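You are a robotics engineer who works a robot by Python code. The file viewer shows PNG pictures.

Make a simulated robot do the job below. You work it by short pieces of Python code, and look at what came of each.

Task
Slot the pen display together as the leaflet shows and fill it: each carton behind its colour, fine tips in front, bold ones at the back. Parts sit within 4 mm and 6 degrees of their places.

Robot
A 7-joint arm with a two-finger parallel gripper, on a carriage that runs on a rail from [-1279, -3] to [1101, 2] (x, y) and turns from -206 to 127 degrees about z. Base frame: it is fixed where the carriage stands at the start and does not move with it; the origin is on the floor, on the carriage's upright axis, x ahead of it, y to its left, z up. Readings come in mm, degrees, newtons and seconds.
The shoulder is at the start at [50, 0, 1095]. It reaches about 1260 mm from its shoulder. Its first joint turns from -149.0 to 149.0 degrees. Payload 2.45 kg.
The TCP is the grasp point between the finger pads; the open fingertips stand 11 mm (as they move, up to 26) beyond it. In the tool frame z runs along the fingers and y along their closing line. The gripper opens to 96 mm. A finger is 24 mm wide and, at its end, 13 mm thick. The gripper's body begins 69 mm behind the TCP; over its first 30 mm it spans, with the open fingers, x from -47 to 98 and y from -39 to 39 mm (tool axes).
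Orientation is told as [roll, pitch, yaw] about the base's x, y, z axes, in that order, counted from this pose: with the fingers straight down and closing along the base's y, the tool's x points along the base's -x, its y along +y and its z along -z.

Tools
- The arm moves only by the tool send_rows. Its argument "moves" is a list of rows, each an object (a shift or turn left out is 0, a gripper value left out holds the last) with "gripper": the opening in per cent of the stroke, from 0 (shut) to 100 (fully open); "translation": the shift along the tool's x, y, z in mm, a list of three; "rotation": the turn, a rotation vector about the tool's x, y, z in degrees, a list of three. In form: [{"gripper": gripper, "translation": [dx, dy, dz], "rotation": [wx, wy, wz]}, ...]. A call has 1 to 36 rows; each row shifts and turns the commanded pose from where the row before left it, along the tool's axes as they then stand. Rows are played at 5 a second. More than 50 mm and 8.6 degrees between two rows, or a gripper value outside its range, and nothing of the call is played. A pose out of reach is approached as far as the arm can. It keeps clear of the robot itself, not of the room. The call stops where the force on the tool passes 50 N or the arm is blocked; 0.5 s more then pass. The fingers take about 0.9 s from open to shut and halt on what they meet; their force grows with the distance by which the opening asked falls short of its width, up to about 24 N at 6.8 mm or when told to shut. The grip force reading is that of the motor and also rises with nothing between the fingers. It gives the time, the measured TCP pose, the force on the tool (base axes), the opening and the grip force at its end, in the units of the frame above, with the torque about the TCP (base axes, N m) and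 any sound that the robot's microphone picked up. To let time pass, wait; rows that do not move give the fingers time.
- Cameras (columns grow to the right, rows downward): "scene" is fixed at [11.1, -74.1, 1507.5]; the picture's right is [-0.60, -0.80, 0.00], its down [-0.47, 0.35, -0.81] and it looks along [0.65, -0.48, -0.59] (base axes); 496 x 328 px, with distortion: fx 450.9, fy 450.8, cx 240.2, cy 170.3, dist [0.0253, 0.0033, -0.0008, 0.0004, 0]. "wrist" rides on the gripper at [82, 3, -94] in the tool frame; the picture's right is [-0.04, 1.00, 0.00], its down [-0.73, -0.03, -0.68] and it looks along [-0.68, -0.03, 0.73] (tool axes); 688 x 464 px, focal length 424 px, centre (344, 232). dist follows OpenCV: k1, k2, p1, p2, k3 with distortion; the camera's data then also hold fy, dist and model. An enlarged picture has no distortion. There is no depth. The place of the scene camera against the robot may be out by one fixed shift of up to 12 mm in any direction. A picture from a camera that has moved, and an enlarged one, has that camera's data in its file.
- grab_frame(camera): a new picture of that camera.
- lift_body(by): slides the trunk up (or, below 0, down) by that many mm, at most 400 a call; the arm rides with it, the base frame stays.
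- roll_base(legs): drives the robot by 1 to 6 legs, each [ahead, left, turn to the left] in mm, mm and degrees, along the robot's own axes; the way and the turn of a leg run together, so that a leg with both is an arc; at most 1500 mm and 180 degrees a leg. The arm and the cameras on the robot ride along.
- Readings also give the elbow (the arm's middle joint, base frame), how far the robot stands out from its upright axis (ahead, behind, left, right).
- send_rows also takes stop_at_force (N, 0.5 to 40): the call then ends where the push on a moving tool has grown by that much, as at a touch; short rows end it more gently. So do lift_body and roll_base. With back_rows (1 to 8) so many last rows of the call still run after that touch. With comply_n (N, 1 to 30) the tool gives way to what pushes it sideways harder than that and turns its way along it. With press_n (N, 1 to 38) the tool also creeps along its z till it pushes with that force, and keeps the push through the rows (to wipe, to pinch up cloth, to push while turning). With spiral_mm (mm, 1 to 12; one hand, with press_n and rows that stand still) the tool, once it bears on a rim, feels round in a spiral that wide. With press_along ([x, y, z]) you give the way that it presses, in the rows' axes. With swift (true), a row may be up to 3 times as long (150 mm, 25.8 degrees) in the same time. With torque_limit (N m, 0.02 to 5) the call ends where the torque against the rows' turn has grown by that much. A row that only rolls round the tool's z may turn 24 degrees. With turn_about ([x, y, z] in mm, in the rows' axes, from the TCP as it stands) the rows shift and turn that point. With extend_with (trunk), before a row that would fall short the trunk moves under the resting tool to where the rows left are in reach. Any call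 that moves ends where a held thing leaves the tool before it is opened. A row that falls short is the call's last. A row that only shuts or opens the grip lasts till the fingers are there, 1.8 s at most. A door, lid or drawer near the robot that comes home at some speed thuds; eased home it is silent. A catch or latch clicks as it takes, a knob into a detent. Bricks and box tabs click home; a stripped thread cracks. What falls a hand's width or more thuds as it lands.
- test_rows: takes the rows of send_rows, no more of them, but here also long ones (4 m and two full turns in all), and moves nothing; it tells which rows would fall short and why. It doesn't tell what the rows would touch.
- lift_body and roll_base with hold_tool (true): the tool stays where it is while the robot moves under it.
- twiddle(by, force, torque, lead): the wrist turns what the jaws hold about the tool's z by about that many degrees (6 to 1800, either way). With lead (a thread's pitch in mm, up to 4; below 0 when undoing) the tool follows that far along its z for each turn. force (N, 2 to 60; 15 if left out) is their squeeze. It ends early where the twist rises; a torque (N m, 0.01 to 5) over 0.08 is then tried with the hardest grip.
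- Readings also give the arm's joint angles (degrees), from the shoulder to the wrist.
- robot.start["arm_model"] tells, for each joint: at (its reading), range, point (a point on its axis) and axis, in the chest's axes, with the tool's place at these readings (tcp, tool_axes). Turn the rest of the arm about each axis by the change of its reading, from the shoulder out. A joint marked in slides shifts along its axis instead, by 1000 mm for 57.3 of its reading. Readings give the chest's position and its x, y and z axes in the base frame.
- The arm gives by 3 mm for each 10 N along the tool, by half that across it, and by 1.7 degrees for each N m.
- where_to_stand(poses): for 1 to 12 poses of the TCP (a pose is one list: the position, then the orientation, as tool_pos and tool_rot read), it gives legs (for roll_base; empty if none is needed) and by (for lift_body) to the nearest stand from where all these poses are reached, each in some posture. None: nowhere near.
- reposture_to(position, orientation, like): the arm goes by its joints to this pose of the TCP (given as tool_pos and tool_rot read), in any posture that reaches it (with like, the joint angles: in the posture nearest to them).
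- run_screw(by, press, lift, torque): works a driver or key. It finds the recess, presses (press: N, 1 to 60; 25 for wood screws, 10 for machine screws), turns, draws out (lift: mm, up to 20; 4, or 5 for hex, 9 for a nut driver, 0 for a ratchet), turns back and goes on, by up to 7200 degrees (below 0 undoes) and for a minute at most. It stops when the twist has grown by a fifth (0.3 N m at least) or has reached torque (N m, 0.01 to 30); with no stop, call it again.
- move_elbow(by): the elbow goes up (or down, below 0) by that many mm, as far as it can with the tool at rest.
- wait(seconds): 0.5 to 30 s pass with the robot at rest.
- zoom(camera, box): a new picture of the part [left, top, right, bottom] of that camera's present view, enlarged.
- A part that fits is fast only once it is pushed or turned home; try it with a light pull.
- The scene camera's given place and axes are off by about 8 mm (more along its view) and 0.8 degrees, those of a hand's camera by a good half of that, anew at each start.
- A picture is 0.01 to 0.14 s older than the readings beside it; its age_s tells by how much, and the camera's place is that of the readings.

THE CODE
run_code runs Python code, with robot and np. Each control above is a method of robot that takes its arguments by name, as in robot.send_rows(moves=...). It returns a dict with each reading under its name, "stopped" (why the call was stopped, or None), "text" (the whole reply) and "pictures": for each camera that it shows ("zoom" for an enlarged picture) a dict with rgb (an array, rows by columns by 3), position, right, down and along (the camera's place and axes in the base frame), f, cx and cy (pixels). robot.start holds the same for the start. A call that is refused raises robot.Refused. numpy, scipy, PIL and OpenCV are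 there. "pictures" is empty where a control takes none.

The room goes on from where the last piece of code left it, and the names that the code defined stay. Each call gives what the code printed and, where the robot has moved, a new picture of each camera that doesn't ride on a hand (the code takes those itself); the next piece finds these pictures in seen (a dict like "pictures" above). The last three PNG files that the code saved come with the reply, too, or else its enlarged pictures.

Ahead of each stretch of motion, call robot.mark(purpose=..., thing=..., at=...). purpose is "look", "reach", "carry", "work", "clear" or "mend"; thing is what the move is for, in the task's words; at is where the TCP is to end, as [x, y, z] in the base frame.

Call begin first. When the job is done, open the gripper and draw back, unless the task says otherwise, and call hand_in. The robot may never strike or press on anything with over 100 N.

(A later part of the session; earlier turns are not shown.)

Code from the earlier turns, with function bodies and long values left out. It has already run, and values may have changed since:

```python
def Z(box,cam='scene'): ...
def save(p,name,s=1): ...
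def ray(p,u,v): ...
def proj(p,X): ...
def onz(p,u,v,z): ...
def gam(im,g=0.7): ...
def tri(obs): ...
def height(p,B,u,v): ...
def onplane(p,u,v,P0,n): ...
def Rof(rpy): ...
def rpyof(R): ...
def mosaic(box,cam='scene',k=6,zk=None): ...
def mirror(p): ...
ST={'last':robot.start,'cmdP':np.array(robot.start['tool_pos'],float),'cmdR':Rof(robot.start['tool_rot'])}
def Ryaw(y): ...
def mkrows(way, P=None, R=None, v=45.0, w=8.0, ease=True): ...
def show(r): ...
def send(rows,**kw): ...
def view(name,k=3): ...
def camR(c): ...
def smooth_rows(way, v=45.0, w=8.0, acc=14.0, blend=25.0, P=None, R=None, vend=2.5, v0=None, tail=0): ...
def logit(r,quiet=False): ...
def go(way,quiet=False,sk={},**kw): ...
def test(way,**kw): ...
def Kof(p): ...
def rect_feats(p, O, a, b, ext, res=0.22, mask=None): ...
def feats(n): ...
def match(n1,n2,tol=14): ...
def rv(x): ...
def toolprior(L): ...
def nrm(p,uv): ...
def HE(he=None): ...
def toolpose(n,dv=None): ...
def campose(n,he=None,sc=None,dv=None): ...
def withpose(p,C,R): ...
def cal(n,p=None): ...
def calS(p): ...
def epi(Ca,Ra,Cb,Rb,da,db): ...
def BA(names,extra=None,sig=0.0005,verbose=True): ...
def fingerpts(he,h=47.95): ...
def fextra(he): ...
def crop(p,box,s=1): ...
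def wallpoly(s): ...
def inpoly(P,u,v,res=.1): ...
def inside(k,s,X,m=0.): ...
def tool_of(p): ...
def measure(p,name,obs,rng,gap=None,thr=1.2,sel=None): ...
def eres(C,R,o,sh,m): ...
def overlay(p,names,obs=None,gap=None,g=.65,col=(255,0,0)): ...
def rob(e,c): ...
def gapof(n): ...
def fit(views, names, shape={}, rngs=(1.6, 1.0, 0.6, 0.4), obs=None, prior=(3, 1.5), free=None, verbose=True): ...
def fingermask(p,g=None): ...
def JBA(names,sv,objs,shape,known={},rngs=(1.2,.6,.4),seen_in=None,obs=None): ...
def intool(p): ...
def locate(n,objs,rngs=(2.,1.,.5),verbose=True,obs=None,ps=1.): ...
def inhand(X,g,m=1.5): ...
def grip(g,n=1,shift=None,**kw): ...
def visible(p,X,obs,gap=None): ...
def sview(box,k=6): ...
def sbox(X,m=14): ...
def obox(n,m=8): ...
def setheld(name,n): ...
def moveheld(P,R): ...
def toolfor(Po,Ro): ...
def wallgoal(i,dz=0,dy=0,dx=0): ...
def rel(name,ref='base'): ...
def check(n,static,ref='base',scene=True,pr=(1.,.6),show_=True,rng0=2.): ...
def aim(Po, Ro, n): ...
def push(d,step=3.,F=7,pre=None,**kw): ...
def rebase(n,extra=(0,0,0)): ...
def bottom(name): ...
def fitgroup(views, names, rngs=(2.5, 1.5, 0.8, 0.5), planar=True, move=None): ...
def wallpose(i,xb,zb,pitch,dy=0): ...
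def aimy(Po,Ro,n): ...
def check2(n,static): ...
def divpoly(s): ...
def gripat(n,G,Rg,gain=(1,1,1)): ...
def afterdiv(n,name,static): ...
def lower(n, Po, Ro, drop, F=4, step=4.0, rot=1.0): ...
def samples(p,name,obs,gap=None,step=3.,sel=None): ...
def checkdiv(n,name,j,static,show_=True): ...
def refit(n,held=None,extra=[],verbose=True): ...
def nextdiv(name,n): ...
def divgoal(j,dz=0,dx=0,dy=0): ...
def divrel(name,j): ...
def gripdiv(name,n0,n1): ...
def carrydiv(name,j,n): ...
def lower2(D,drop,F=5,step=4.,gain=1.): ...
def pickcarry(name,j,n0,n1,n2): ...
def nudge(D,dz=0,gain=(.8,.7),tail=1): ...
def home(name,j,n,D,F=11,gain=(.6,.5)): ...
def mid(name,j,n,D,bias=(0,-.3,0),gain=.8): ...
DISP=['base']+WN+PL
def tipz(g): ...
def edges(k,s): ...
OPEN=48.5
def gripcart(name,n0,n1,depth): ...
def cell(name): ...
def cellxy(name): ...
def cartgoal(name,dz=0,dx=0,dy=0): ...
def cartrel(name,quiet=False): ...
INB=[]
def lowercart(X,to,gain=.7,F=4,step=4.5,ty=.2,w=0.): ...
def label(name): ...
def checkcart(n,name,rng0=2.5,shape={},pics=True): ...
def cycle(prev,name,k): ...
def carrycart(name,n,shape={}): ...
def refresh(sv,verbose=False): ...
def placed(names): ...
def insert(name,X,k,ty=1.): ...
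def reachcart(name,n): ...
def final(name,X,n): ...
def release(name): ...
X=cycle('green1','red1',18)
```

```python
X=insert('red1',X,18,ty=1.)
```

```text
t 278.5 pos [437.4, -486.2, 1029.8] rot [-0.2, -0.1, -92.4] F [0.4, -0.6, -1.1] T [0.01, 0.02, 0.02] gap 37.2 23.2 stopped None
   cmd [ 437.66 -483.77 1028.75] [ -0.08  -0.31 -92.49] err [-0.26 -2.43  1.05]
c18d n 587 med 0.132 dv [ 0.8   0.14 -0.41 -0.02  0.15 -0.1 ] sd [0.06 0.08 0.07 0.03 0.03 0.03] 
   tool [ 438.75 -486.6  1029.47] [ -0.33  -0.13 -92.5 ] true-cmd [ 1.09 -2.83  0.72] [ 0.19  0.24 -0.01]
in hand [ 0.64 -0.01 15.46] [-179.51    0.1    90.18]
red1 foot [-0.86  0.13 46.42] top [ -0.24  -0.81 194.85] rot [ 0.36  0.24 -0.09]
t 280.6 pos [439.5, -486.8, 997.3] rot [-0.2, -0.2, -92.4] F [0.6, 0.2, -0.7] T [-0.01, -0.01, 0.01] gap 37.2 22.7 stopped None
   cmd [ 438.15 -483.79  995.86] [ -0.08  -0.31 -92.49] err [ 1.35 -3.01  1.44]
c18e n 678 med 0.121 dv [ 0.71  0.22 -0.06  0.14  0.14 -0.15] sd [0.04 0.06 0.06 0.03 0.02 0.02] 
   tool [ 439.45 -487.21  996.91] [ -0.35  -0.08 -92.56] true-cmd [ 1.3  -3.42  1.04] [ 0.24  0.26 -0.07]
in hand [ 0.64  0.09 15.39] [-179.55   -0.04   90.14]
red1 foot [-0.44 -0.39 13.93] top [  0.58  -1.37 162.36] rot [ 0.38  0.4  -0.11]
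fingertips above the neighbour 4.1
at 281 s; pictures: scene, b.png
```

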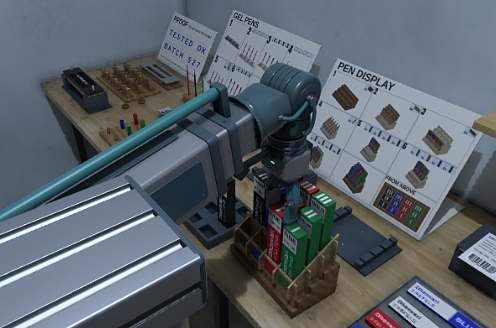

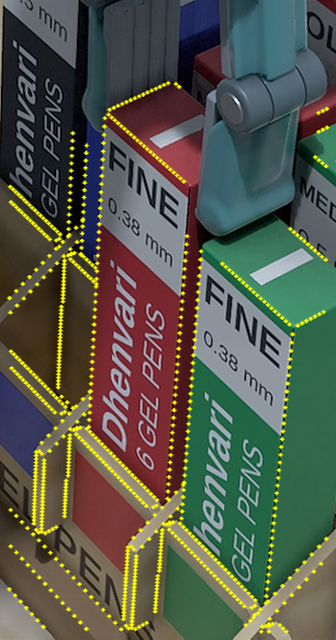

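```python
X=cycle('red1','blue1',19)
```

```text
t 281.2 pos [439.5, -486.8, 997.2] rot [-0.2, -0.2, -92.4] F [0.2, 0.3, 0.3] T [0.01, -0.01, 0.03] gap 46.5 0.0 stopped None
    mean force: [-0.04, 0.15, -0.23]
   cmd [ 438.15 -483.79  995.86] [ -0.08  -0.31 -92.49] err [ 1.35 -3.01  1.34]
chest axes: [[1.0, 0.0082, 0.0], [-0.0082, 1.0, 0.0], [0.0, 0.0, 1.0]]
16 every row is in reach
t 284.9 pos [817.1, -452.0, 966.0] rot [-0.2, -0.1, -89.6] F [0.6, -0.9, -0.5] T [0.02, 0.0, 0.0] gap 46.5 0.1 stopped None
   cmd [ 814.46 -447.8   965.52] [  0.    0.  -89.6] err [ 2.64 -4.2   0.48]
c19a n 156 med 0.101 dv [-0.38 -0.37  0.06 -0.03 -0.09 -0.1 ] sd [0.09 0.14 0.22 0.06 0.05 0.03] 
   tool [ 815.9  -452.68  965.95] [ -0.06  -0.14 -89.69] true-cmd [ 1.44 -4.88  0.43] [-0.14  0.06 -0.09]
carton in tool [ 4.97 -1.38 32.42]
group moved [ 0. -0. -0.] n 278 med 0.085 base [ 462.88 -460.77  799.16] [-0.01 -0.   -2.59]
walls y [-10.39, -40.58, -71.37, -101.8] dividers z [40.6, 40.54, 40.52, 40.47, 40.13]
red1 foot [ 0.47 -0.65  0.05] top [  0.12  -0.56 148.48] rot [-0.03 -0.14 -0.53]
Traceback (most recent call last):
  File "code114", line 1, in <module>
    X=cycle('red1','blue1',19)
  File "code96", line 6, in cycle
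    assert abs(t[1])<4 and abs(t[0])<4
           ^^^^^^^^^^^^^^^^^^^^^^^^^^^
AssertionError
at 285 s; pictures: scene, c.png
```

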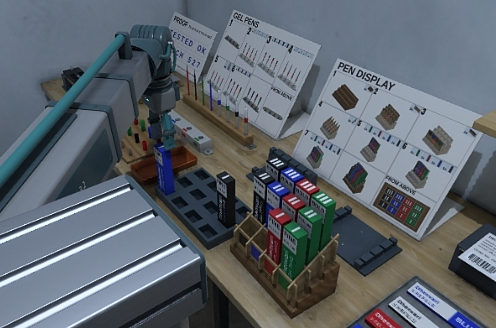

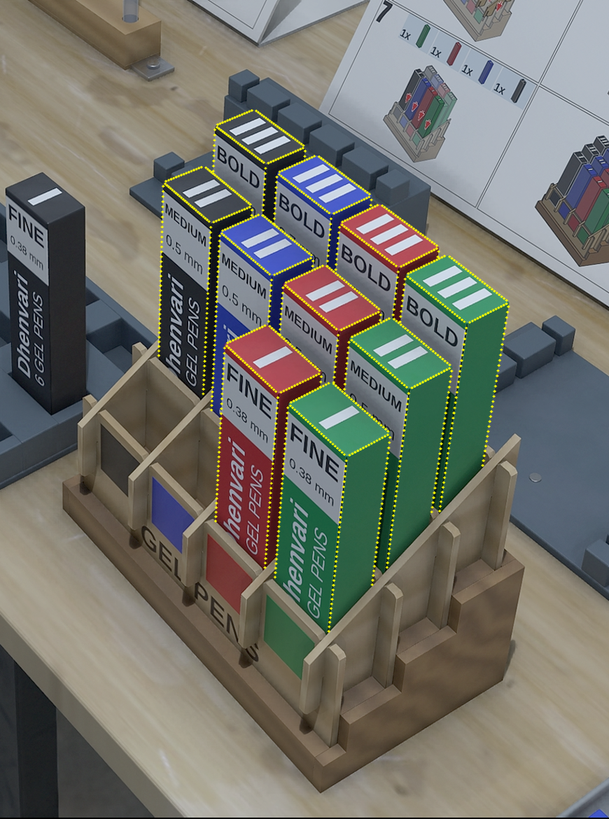

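```python
r=gripcart('blue1','c19a','c19b',9.3)
assert 36<r['finger_gap']<39 and 13<ST['held'][1][2]<18.5
X=carrycart('blue1','c19c')
```

```text
t 287.0 pos [815.7, -448.6, 949.1] rot [-0.2, -0.1, -89.5] F [-0.7, 0.6, 0.0] T [0.0, 0.01, 0.02] gap 37.3 23.2 stopped None
   cmd [ 813.38 -444.14  948.99] [  0.    0.  -89.6] err [ 2.32 -4.46  0.11]
c19b n 45 med 0.117 dv [-0.28 -0.08 -0.04 -0.03 -0.02 -0.03] sd [0.39 0.34 0.51 0.07 0.07 0.07] 
   tool [ 814.76 -449.22  948.84] [ -0.17  -0.14 -89.61] true-cmd [ 1.38 -5.08 -0.15] [-0.14  0.17 -0.01]
n 103 med 0.107
  blue1 [ 814.59 -448.33  932.93] [-0.16  0.2  -0.35] sd [0.12 0.17 0.24 0.13 0.07 0.44] moved [ 0.13 -0.53 -0.59 -0.24  0.29  0.35]
in hand [ 0.93 -0.11 15.91] [179.98  -0.02  90.74]
19 every row is in reach
t 291.3 pos [484.0, -489.4, 1052.1] rot [0.1, -0.5, -92.3] F [0.8, -0.8, -0.7] T [0.0, 0.01, 0.0] gap 37.3 23.4 stopped None
   cmd [ 481.36 -486.88 1052.01] [  0.03  -0.31 -92.49] err [ 2.64 -2.52  0.09]
c19c n 610 med 0.134 dv [ 0.5   0.65 -0.54 -0.05  0.13 -0.04] sd [0.07 0.09 0.07 0.04 0.02 0.03] 
   tool [ 484.06 -488.88 1051.22] [ -0.    -0.56 -92.41] true-cmd [ 2.7  -2.   -0.78] [-0.26  0.04  0.08]
in hand [ 0.99  0.06 15.83] [-179.59    0.02   90.18]
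blue1 foot [ 0.93 -1.18 67.79] top [  0.89  -0.79 216.22] rot [-0.15 -0.02 -0.01]
at 291 s; pictures: scene, a.png, b.png
```

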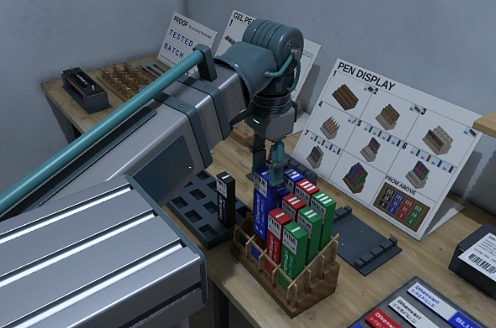

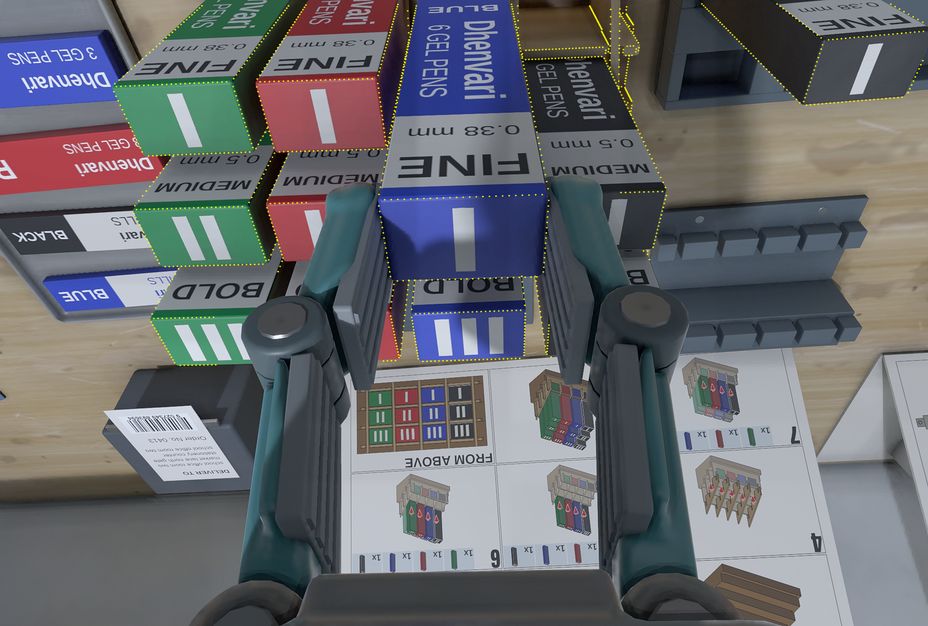

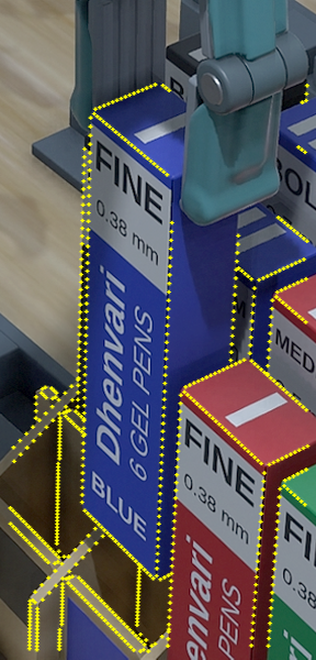

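```python
X=insert('blue1',X,19,ty=1.)
```

```text
t 293.0 pos [483.9, -487.4, 1031.8] rot [0.0, -0.5, -92.3] F [-0.2, 0.6, -0.9] T [-0.01, 0.01, 0.01] gap 37.3 22.8 stopped None
   cmd [ 481.02 -485.12 1031.22] [  0.03  -0.31 -92.49] err [ 2.88 -2.28  0.58]
c19d n 634 med 0.129 dv [ 0.5  -0.11 -0.67 -0.13  0.08 -0.09] sd [0.06 0.08 0.06 0.04 0.02 0.03] 
   tool [ 484.62 -488.98 1031.05] [  0.    -0.61 -92.45] true-cmd [ 3.61 -3.86 -0.16] [-0.3   0.04  0.04]
in hand [ 0.83  0.01 16.16] [-179.5    -0.     90.18]
blue1 foot [ 1.39 -1.34 47.29] top [  1.41  -1.05 195.72] rot [-0.11  0.01 -0.04]
t 295.3 pos [480.6, -487.4, 996.9] rot [0.4, -0.5, -92.3] F [2.3, 0.2, -0.5] T [-0.06, -0.15, 0.03] gap 37.3 23.8 stopped None
   cmd [ 480.08 -484.26  996.77] [  0.03  -0.31 -92.49] err [ 0.52 -3.14  0.13]
c19e n 750 med 0.114 dv [ 0.66 -0.23 -1.2   0.07  0.16 -0.19] sd [0.04 0.06 0.05 0.03 0.02 0.02] 
   tool [ 481.81 -487.73  996.77] [  0.19  -0.48 -92.52] true-cmd [ 1.73 -3.47  0.  ] [-0.18 -0.16 -0.03]
in hand [ 0.78  0.05 16.14] [-179.63   -0.07   90.15]
blue1 foot [-1.05 -0.22 13.03] top [ -1.37   0.06 161.46] rot [-0.11 -0.12 -0.08]
fingertips above the neighbour 4.0
at 295 s; pictures: scene, b.png
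```

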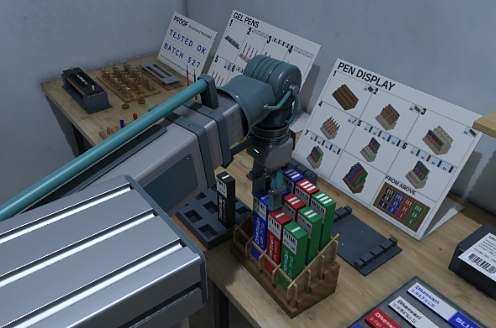

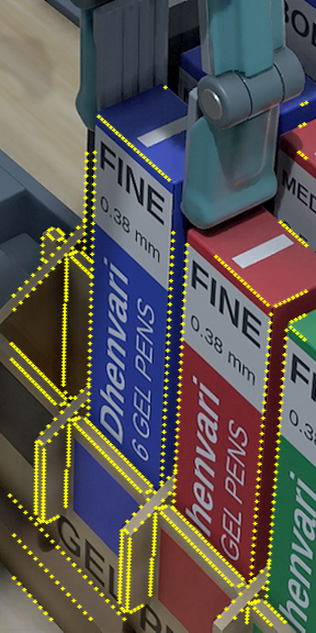

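```python
X=cycle('blue1','black1',20)
```

```text
t 296.1 pos [480.5, -487.5, 996.8] rot [-0.1, -0.3, -92.2] F [-0.2, -0.3, -0.9] T [-0.04, 0.02, 0.0] gap 46.8 0.0 stopped None
    mean force: [0.91, -0.09, 0.2]
   cmd [ 480.08 -484.26  996.77] [  0.03  -0.31 -92.49] err [ 0.42 -3.24  0.03]
chest axes: [[1.0, 0.0082, 0.0], [-0.0082, 1.0, 0.0], [0.0, 0.0, 1.0]]
15 every row is in reach
t 299.7 pos [630.6, -503.9, 964.9] rot [-0.3, -0.1, -89.6] F [0.2, 0.8, -0.1] T [0.03, -0.01, -0.01] gap 46.5 0.1 stopped None
   cmd [ 628.52 -499.63  965.85] [  0.    0.  -89.6] err [ 2.08 -4.27 -0.95]
c20a n 471 med 0.079 dv [-0.69  0.26  0.7   0.04 -0.05  0.06] sd [0.06 0.1  0.11 0.04 0.03 0.03] 
   tool [ 629.19 -503.22  966.47] [ -0.27  -0.09 -89.66] true-cmd [ 0.67 -3.59  0.63] [-0.09  0.27 -0.06]
carton in tool [ 3.64 -0.5  32.62]
group moved [ 0. -0.  0.] n 275 med 0.089 base [ 462.88 -460.77  799.16] [-0.01 -0.   -2.58]
walls y [-10.4, -40.64, -71.38, -101.79] dividers z [40.37, 40.53, 40.66, 40.48, 40.11]
blue1 foot [ 0.9  -0.26  0.06] top [  0.42  -0.18 148.49] rot [-0.03 -0.19  0.21]
t 301.8 pos [630.4, -501.2, 950.1] rot [-0.3, -0.1, -89.6] F [0.1, -0.5, -0.1] T [0.01, 0.0, -0.01] gap 37.8 22.9 stopped None
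   cmd [ 628.02 -496.94  949.12] [  0.    0.  -89.6] err [ 2.38 -4.26  0.98]
c20b n 435 med 0.06 dv [-1.05  0.53  0.15  0.05 -0.05 -0.02] sd [0.1  0.14 0.13 0.06 0.04 0.04] 
   tool [ 629.36 -500.91  949.98] [ -0.25  -0.08 -89.69] true-cmd [ 1.34 -3.97  0.86] [-0.08  0.25 -0.09]
n 102 med 0.114
  black1 [ 629.28 -500.15  933.35] [-0.03  0.29  0.06] sd [0.1  0.17 0.23 0.15 0.07 0.41] moved [ 0.76 -0.52 -0.49 -0.07  0.17 -0.14]
in hand [ 0.79 -0.   16.63] [-179.95   -0.04   90.25]
14 every row is in reach
t 305.1 pos [527.8, -491.9, 1054.4] rot [-0.1, -0.3, -92.5] F [0.2, 0.0, -0.5] T [0.01, -0.06, -0.06] gap 37.8 22.7 stopped None
   cmd [ 525.72 -488.74 1052.73] [  0.05  -0.31 -92.48] err [ 2.08 -3.16  1.67]
c20c n 587 med 0.113 dv [ 0.26 -0.34 -1.87 -0.08  0.16 -0.12] sd [0.07 0.1  0.06 0.04 0.02 0.03] 
   tool [ 527.25 -492.91 1052.41] [ -0.2   -0.46 -92.65] true-cmd [ 1.54 -4.17 -0.32] [-0.15  0.26 -0.17]
in hand [ 0.96  0.2  16.43] [-179.53   -0.12   90.08]
black1 foot [-0.94 -2.83 68.38] top [ -0.1   -2.87 216.81] rot [ 0.01  0.32 -0.15]
at 305 s; pictures: scene, c.png, a.png, b.png
```

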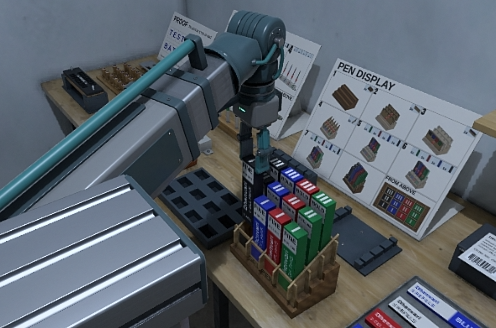

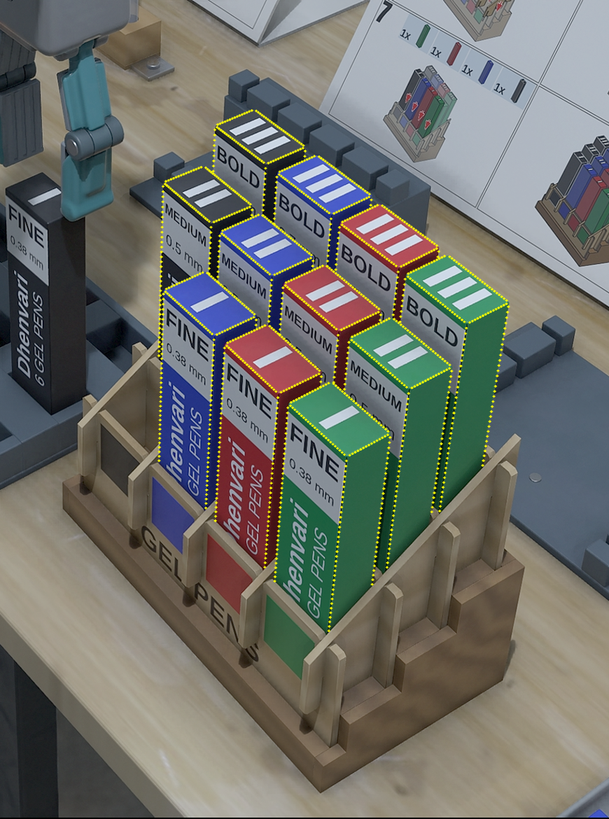

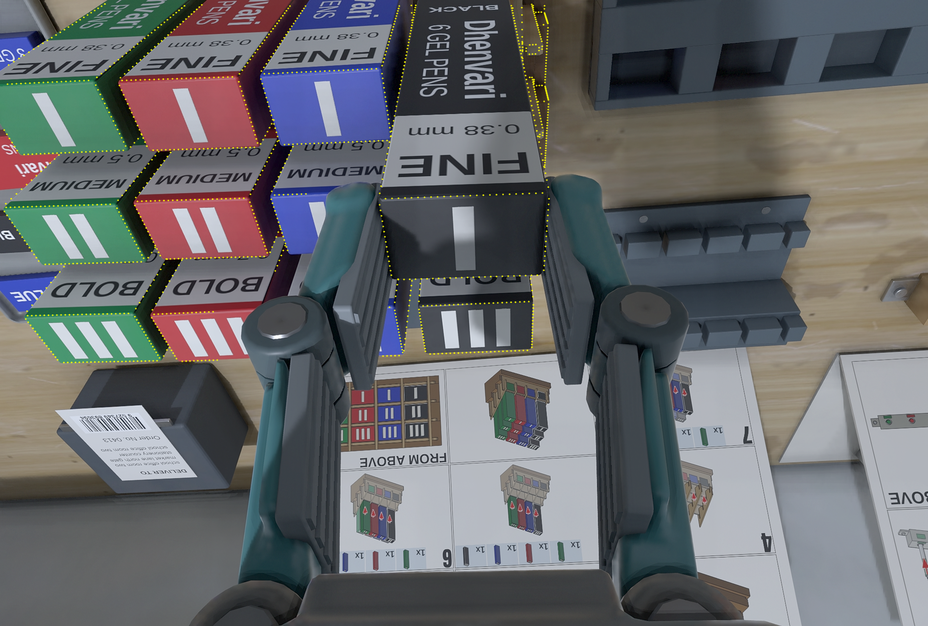

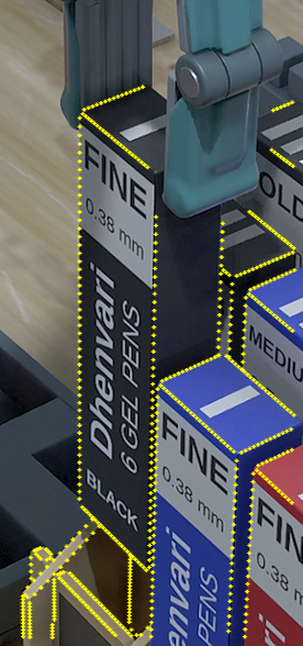

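```python
X=insert('black1',X,20,ty=1.)
```

```text
t 306.9 pos [527.6, -488.5, 1030.0] rot [-0.1, -0.3, -92.5] F [0.5, -0.6, -0.2] T [-0.02, 0.07, 0.03] gap 37.8 23.0 stopped None
   cmd [ 526.92 -485.73 1031.35] [  0.05  -0.31 -92.48] err [ 0.68 -2.77 -1.35]
c20d n 610 med 0.116 dv [ 1.03 -0.75 -0.51 -0.17  0.11 -0.19] sd [0.06 0.08 0.05 0.04 0.02 0.03] 
   tool [ 528.47 -490.15 1029.86] [ -0.23  -0.51 -92.71] true-cmd [ 1.55 -4.42 -1.49] [-0.2   0.29 -0.22]
in hand [ 1.07  0.14 16.17] [-179.42    0.05   90.18]
black1 foot [ 0.44  0.23 46.08] top [  0.92   0.04 194.51] rot [ 0.07  0.19 -0.31]
t 309.0 pos [528.1, -489.5, 997.9] rot [-0.1, -0.3, -92.5] F [-0.4, 0.0, -0.9] T [0.01, -0.01, -0.02] gap 37.8 23.3 stopped None
   cmd [ 526.52 -485.91  998.1 ] [  0.05  -0.31 -92.48] err [ 1.58 -3.59 -0.2 ]
c20e n 693 med 0.114 dv [ 1.04 -0.66 -0.59  0.18  0.26 -0.14] sd [0.04 0.06 0.05 0.03 0.02 0.02] 
   tool [ 528.49 -490.48  996.8 ] [ -0.35  -0.14 -92.67] true-cmd [ 1.97 -4.57 -1.29] [ 0.18  0.39 -0.19]
in hand [ 1.08  0.26 16.11] [-179.68   -0.23   90.17]
black1 foot [-0.48  0.32 13.11] top [  1.04  -0.16 161.53] rot [ 0.18  0.59 -0.26]
fingertips above the neighbour 4.0
at 309 s; pictures: scene, b.png
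```

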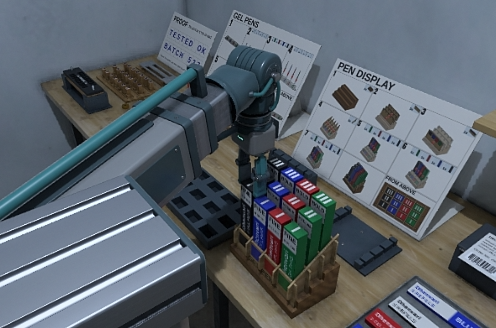

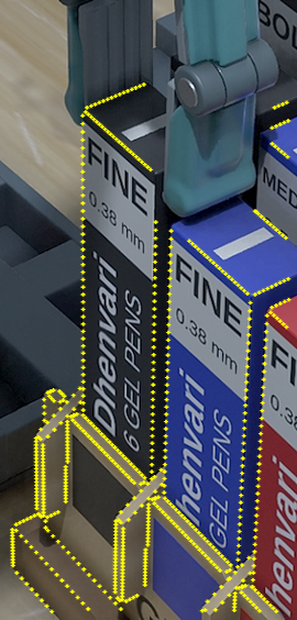

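```python
release('black1'); print(ST['last']['text'].split('\n')[-1])
P0=ST['cmdP']; E=[565.,-410.,1130.]
robot.mark(purpose='clear',thing='pen display',at=E)
way=[([P0[0],P0[1],1056],None,OPEN,18),(E,None,100.)]
test(way,blend=20); r=go(way,blend=20,tail=1)
print(r['text'])
placed(INB)
view('end'); locate('end',DISP+INB,rngs=(4,2,1,.6))
save(cal('end')['rgb'],'a.png',0.6)
save(overlay(ST['svb'],DISP+INB,col=(255,255,0)),'b.png',1.0)
save(ST['svb']['rgb'],'c.png',1.0)
for n in DISP: print(n, rel(n))
```

```text
t 309.8 pos [528.0, -489.6, 997.8] rot [-0.1, -0.3, -92.5] F [-0.5, 0.5, 0.4] T [0.01, 0.01, 0.03] gap 46.8 0.0 stopped None
    mean force: [-0.03, -0.03, -0.18]
   cmd [ 526.52 -485.91  998.1 ] [  0.05  -0.31 -92.48] err [ 1.48 -3.69 -0.3 ]
chest axes: [[1.0, 0.0082, 0.0], [-0.0082, 1.0, 0.0], [0.0, 0.0, 1.0]]
9 every row is in reach
t 312.2 pos [567.5, -413.2, 1129.8] rot [-0.2, -0.5, -92.6] F [-0.1, 0.6, -1.3] T [0.04, 0.01, 0.05] gap 95.6 0.1 stopped None
   cmd [ 565. -410. 1130.] [  0.05  -0.31 -92.48] err [ 2.5 -3.2 -0.2]
clock: 312.2
tool_pos: [567.5, -413.2, 1129.8]
tool_rot: [-0.2, -0.5, -92.6]
force: [-0.1, 0.6, -1.3]
wrist_torque: [0.04, 0.01, 0.05]
finger_gap: 95.6
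finger_force: 0.1
joint angles: [66.1, 114.6, 1.1, 1.1, -0.4, -114.0, 26.7]
elbow: [528.7, -332.1, 1305.5]
joints allow a turn about the tool's z of: [140.0, -190.0]
trunk travel left (down, up): [-644.0, 66.0]
robot x, y, heading: [330.2, -0.4, 0.2]
stands out: [981.0, 1821.0, 245.0, 463.0]
chest position: [331.8, -0.3, 1139.2]
chest axes: [[1.0, 0.0082, 0.0], [-0.0082, 1.0, 0.0], [0.0, 0.0, 1.0]]
group moved [-0. -0. -0.] n 273 med 0.09 base [ 462.88 -460.77  799.16] [-0.01 -0.   -2.59]
walls y [-10.43, -40.89, -71.39, -101.84] dividers z [40.38, 40.57, 40.62, 40.49, 40.12]
green3 foot [ 1.57 -0.87  0.12] top [  1.45  -0.27 148.55] rot [-0.23 -0.05 -0.06]
red3 foot [ 0.22 -1.29  0.1 ] top [  0.22  -0.8  148.53] rot [-0.19  0.    0.81]
blue3 foot [ 0.22 -1.73  0.12] top [  0.15  -1.13 148.55] rot [-0.23 -0.02  0.57]
black3 foot [ 1.14 -0.49  0.16] top [  1.29  -0.39 148.59] rot [-0.04  0.06  0.63]
green2 foot [ 0.65 -1.77  0.12] top [  0.48  -1.18 148.55] rot [-0.23 -0.06 -0.01]
red2 foot [-0.26 -0.89  0.03] top [ -0.21  -0.65 148.46] rot [-0.09  0.02 -0.28]
blue2 foot [ 0.33 -0.43  0.02] top [  0.1   -0.03 148.45] rot [-0.15 -0.09  0.  ]
black2 foot [ 0.17 -0.32  0.06] top [  0.34  -0.56 148.5 ] rot [ 0.09  0.06 -0.2 ]
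green1 foot [ 0.17 -0.6   0.02] top [ -0.04   0.02 148.45] rot [-0.24 -0.08  0.3 ]
red1 foot [ 0.63 -0.48  0.05] top [  0.14  -0.43 148.48] rot [-0.02 -0.19 -0.45]
blue1 foot [ 0.98 -0.09  0.06] top [  0.44  -0.04 148.49] rot [-0.02 -0.21  0.29]
black1 foot [0.47 0.16 0.07] top [  0.58  -0.27 148.5 ] rot [0.17 0.04 0.75]
end n 1630 med 0.16 dv [ 1.49 -1.85 -2.11  0.13  0.2  -0.17] sd [0.07 0.1  0.06 0.02 0.01 0.02] 
   tool [ 568.8  -415.12 1128.05] [ -0.35  -0.44 -92.69] true-cmd [ 3.8  -5.12 -1.95] [-0.12  0.4  -0.21]
base (array([0., 0., 0.]), array([0., 0., 0.]))
fp (array([ -0.55, -10.43,  62.02]), array([-0.18, -0.01, -0.01]))
w1 (array([ -0.59, -40.89,  82.02]), array([-0.06, -0.01, -0.03]))
w2 (array([ -0.6 , -71.39, 102.01]), array([-0.05, -0.01, -0.03]))
w3 (array([  -0.64, -101.84,  122.01]), array([-0.15, -0.01, -0.03]))
d0 (array([ -0.54, -10.65,  40.38]), array([ 0.02, -0.05,  0.  ]))
d1 (array([ 88.36, -10.53,  40.57]), array([-0.  ,  0.01, -0.  ]))
d2 (array([ 44.01, -10.45,  40.62]), array([ 0.02,  0.01, -0.  ]))
d3 (array([-44.9 , -10.71,  40.49]), array([-0.02,  0.02, -0.  ]))
d4 (array([-89.39, -10.48,  40.12]), array([ 0.1 , -0.02,  0.04]))
at 312 s; pictures: scene, a.png, b.png, c.png
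```

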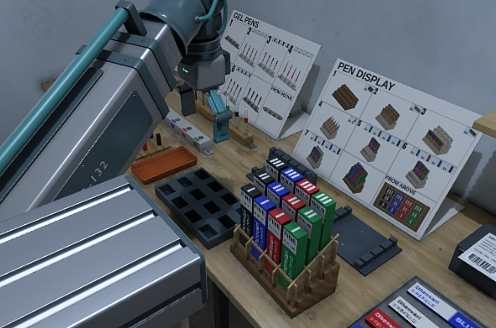

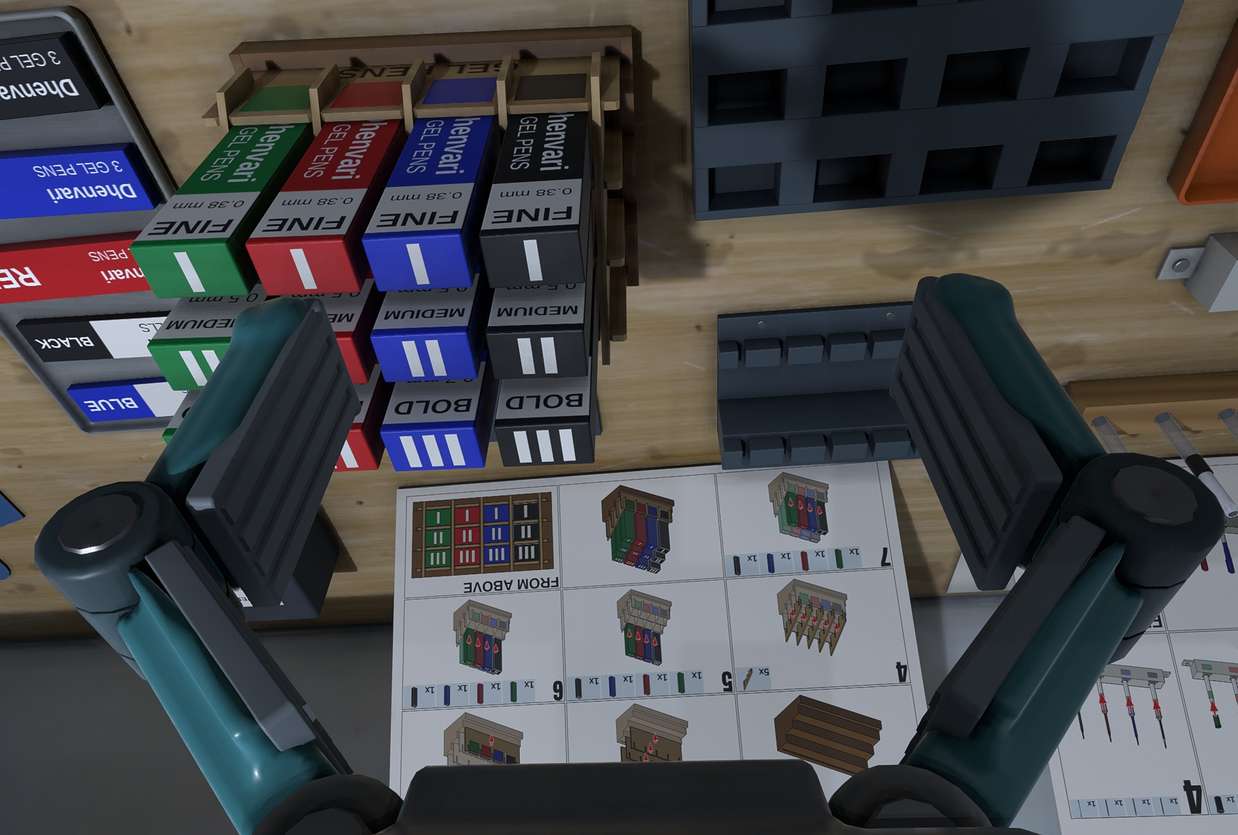

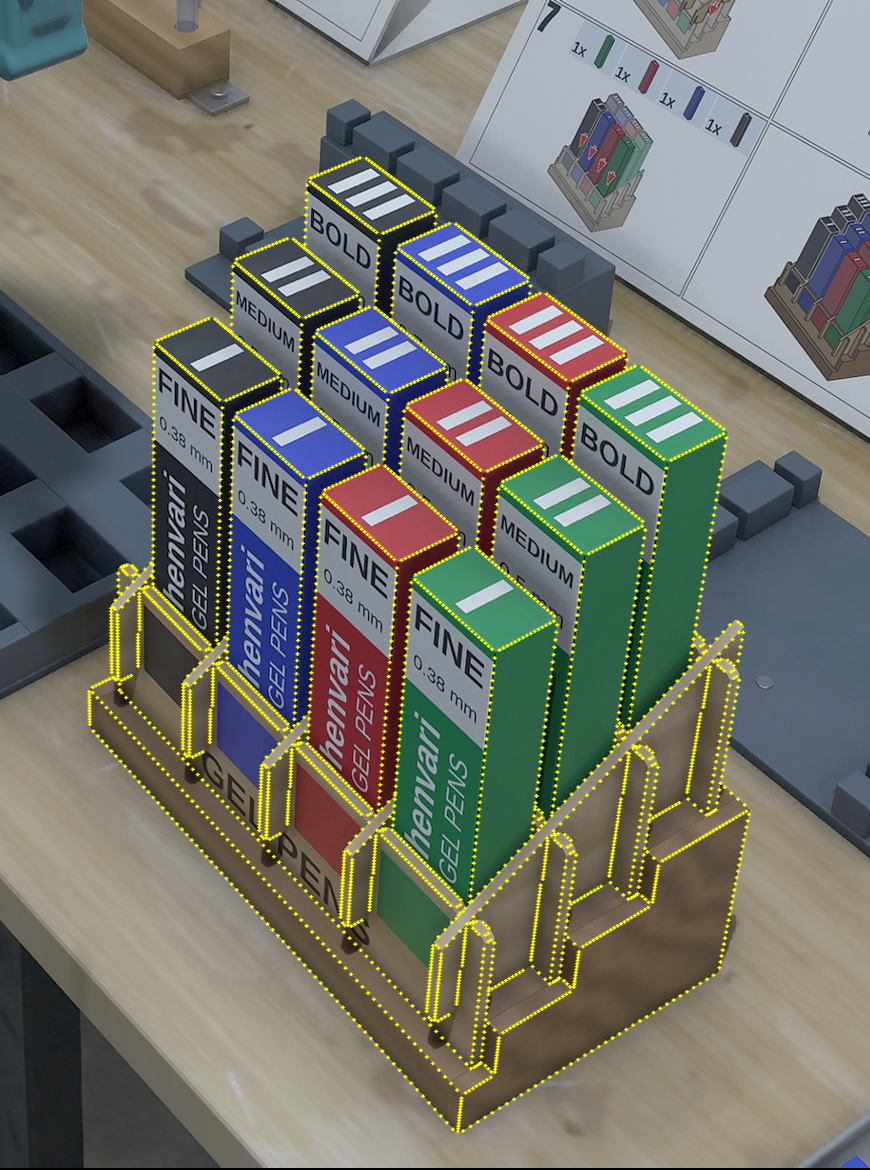

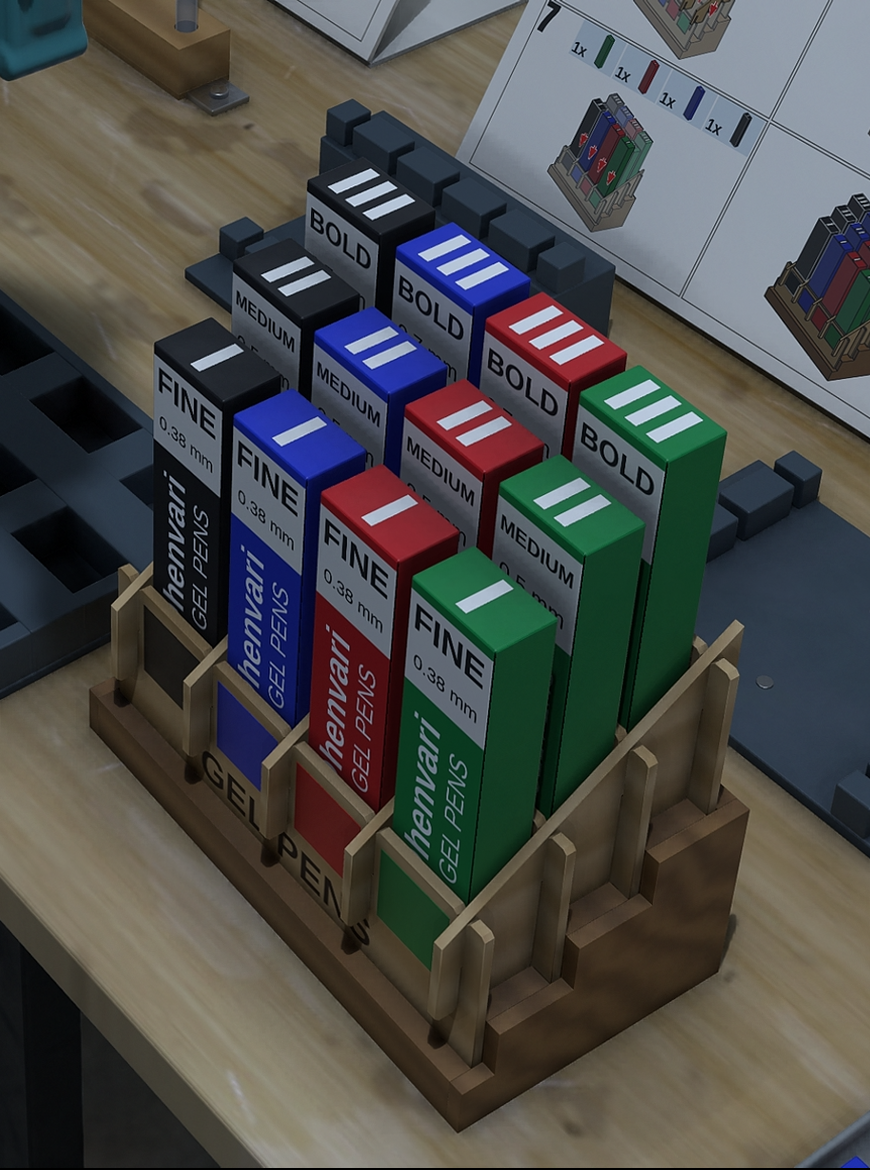

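```python
z=robot.zoom(camera='scene',box=[285,50,496,245])['pictures']['zoom']; save(gam(z['rgb']) if False else z['rgb'],'a.png',0.9)
z=robot.zoom(camera='scene',box=[0,0,496,328])['pictures']['zoom']; save(z['rgb'],'b.png',0.9)
save(robot.start['pictures']['scene']['rgb'],'c.png',2)
```

```text
at 312 s; pictures: a.png, b.png, c.png
```

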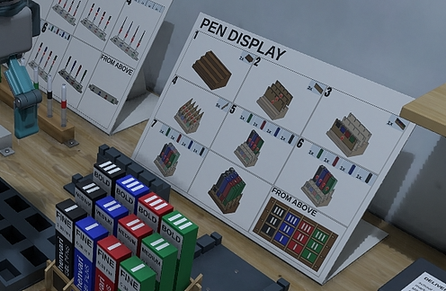

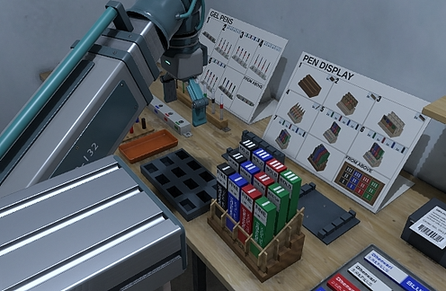

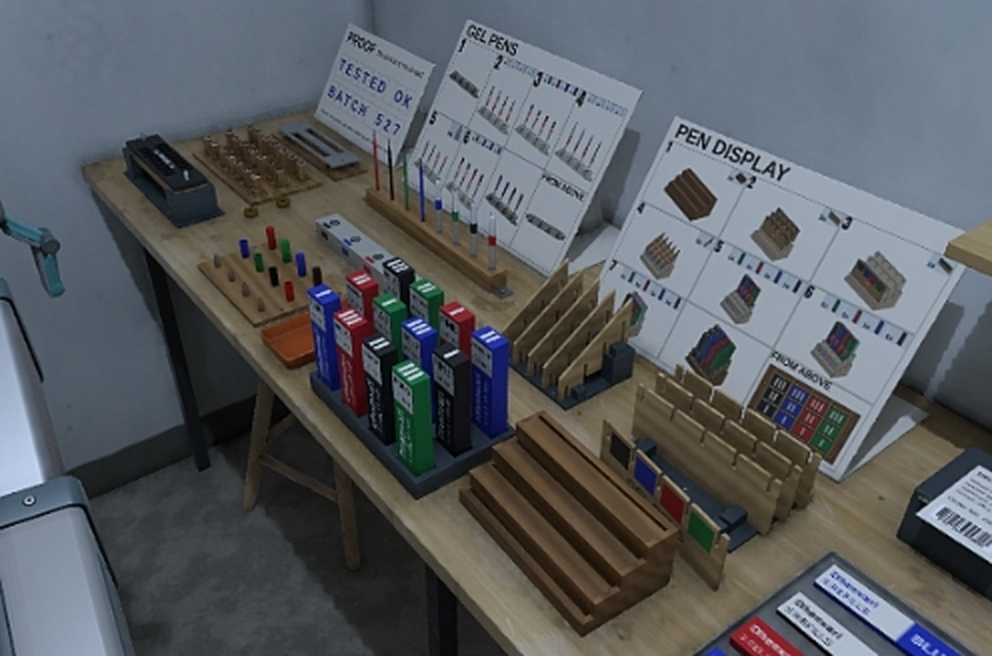

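Request:
hand_in()

```text
Handed in.
```

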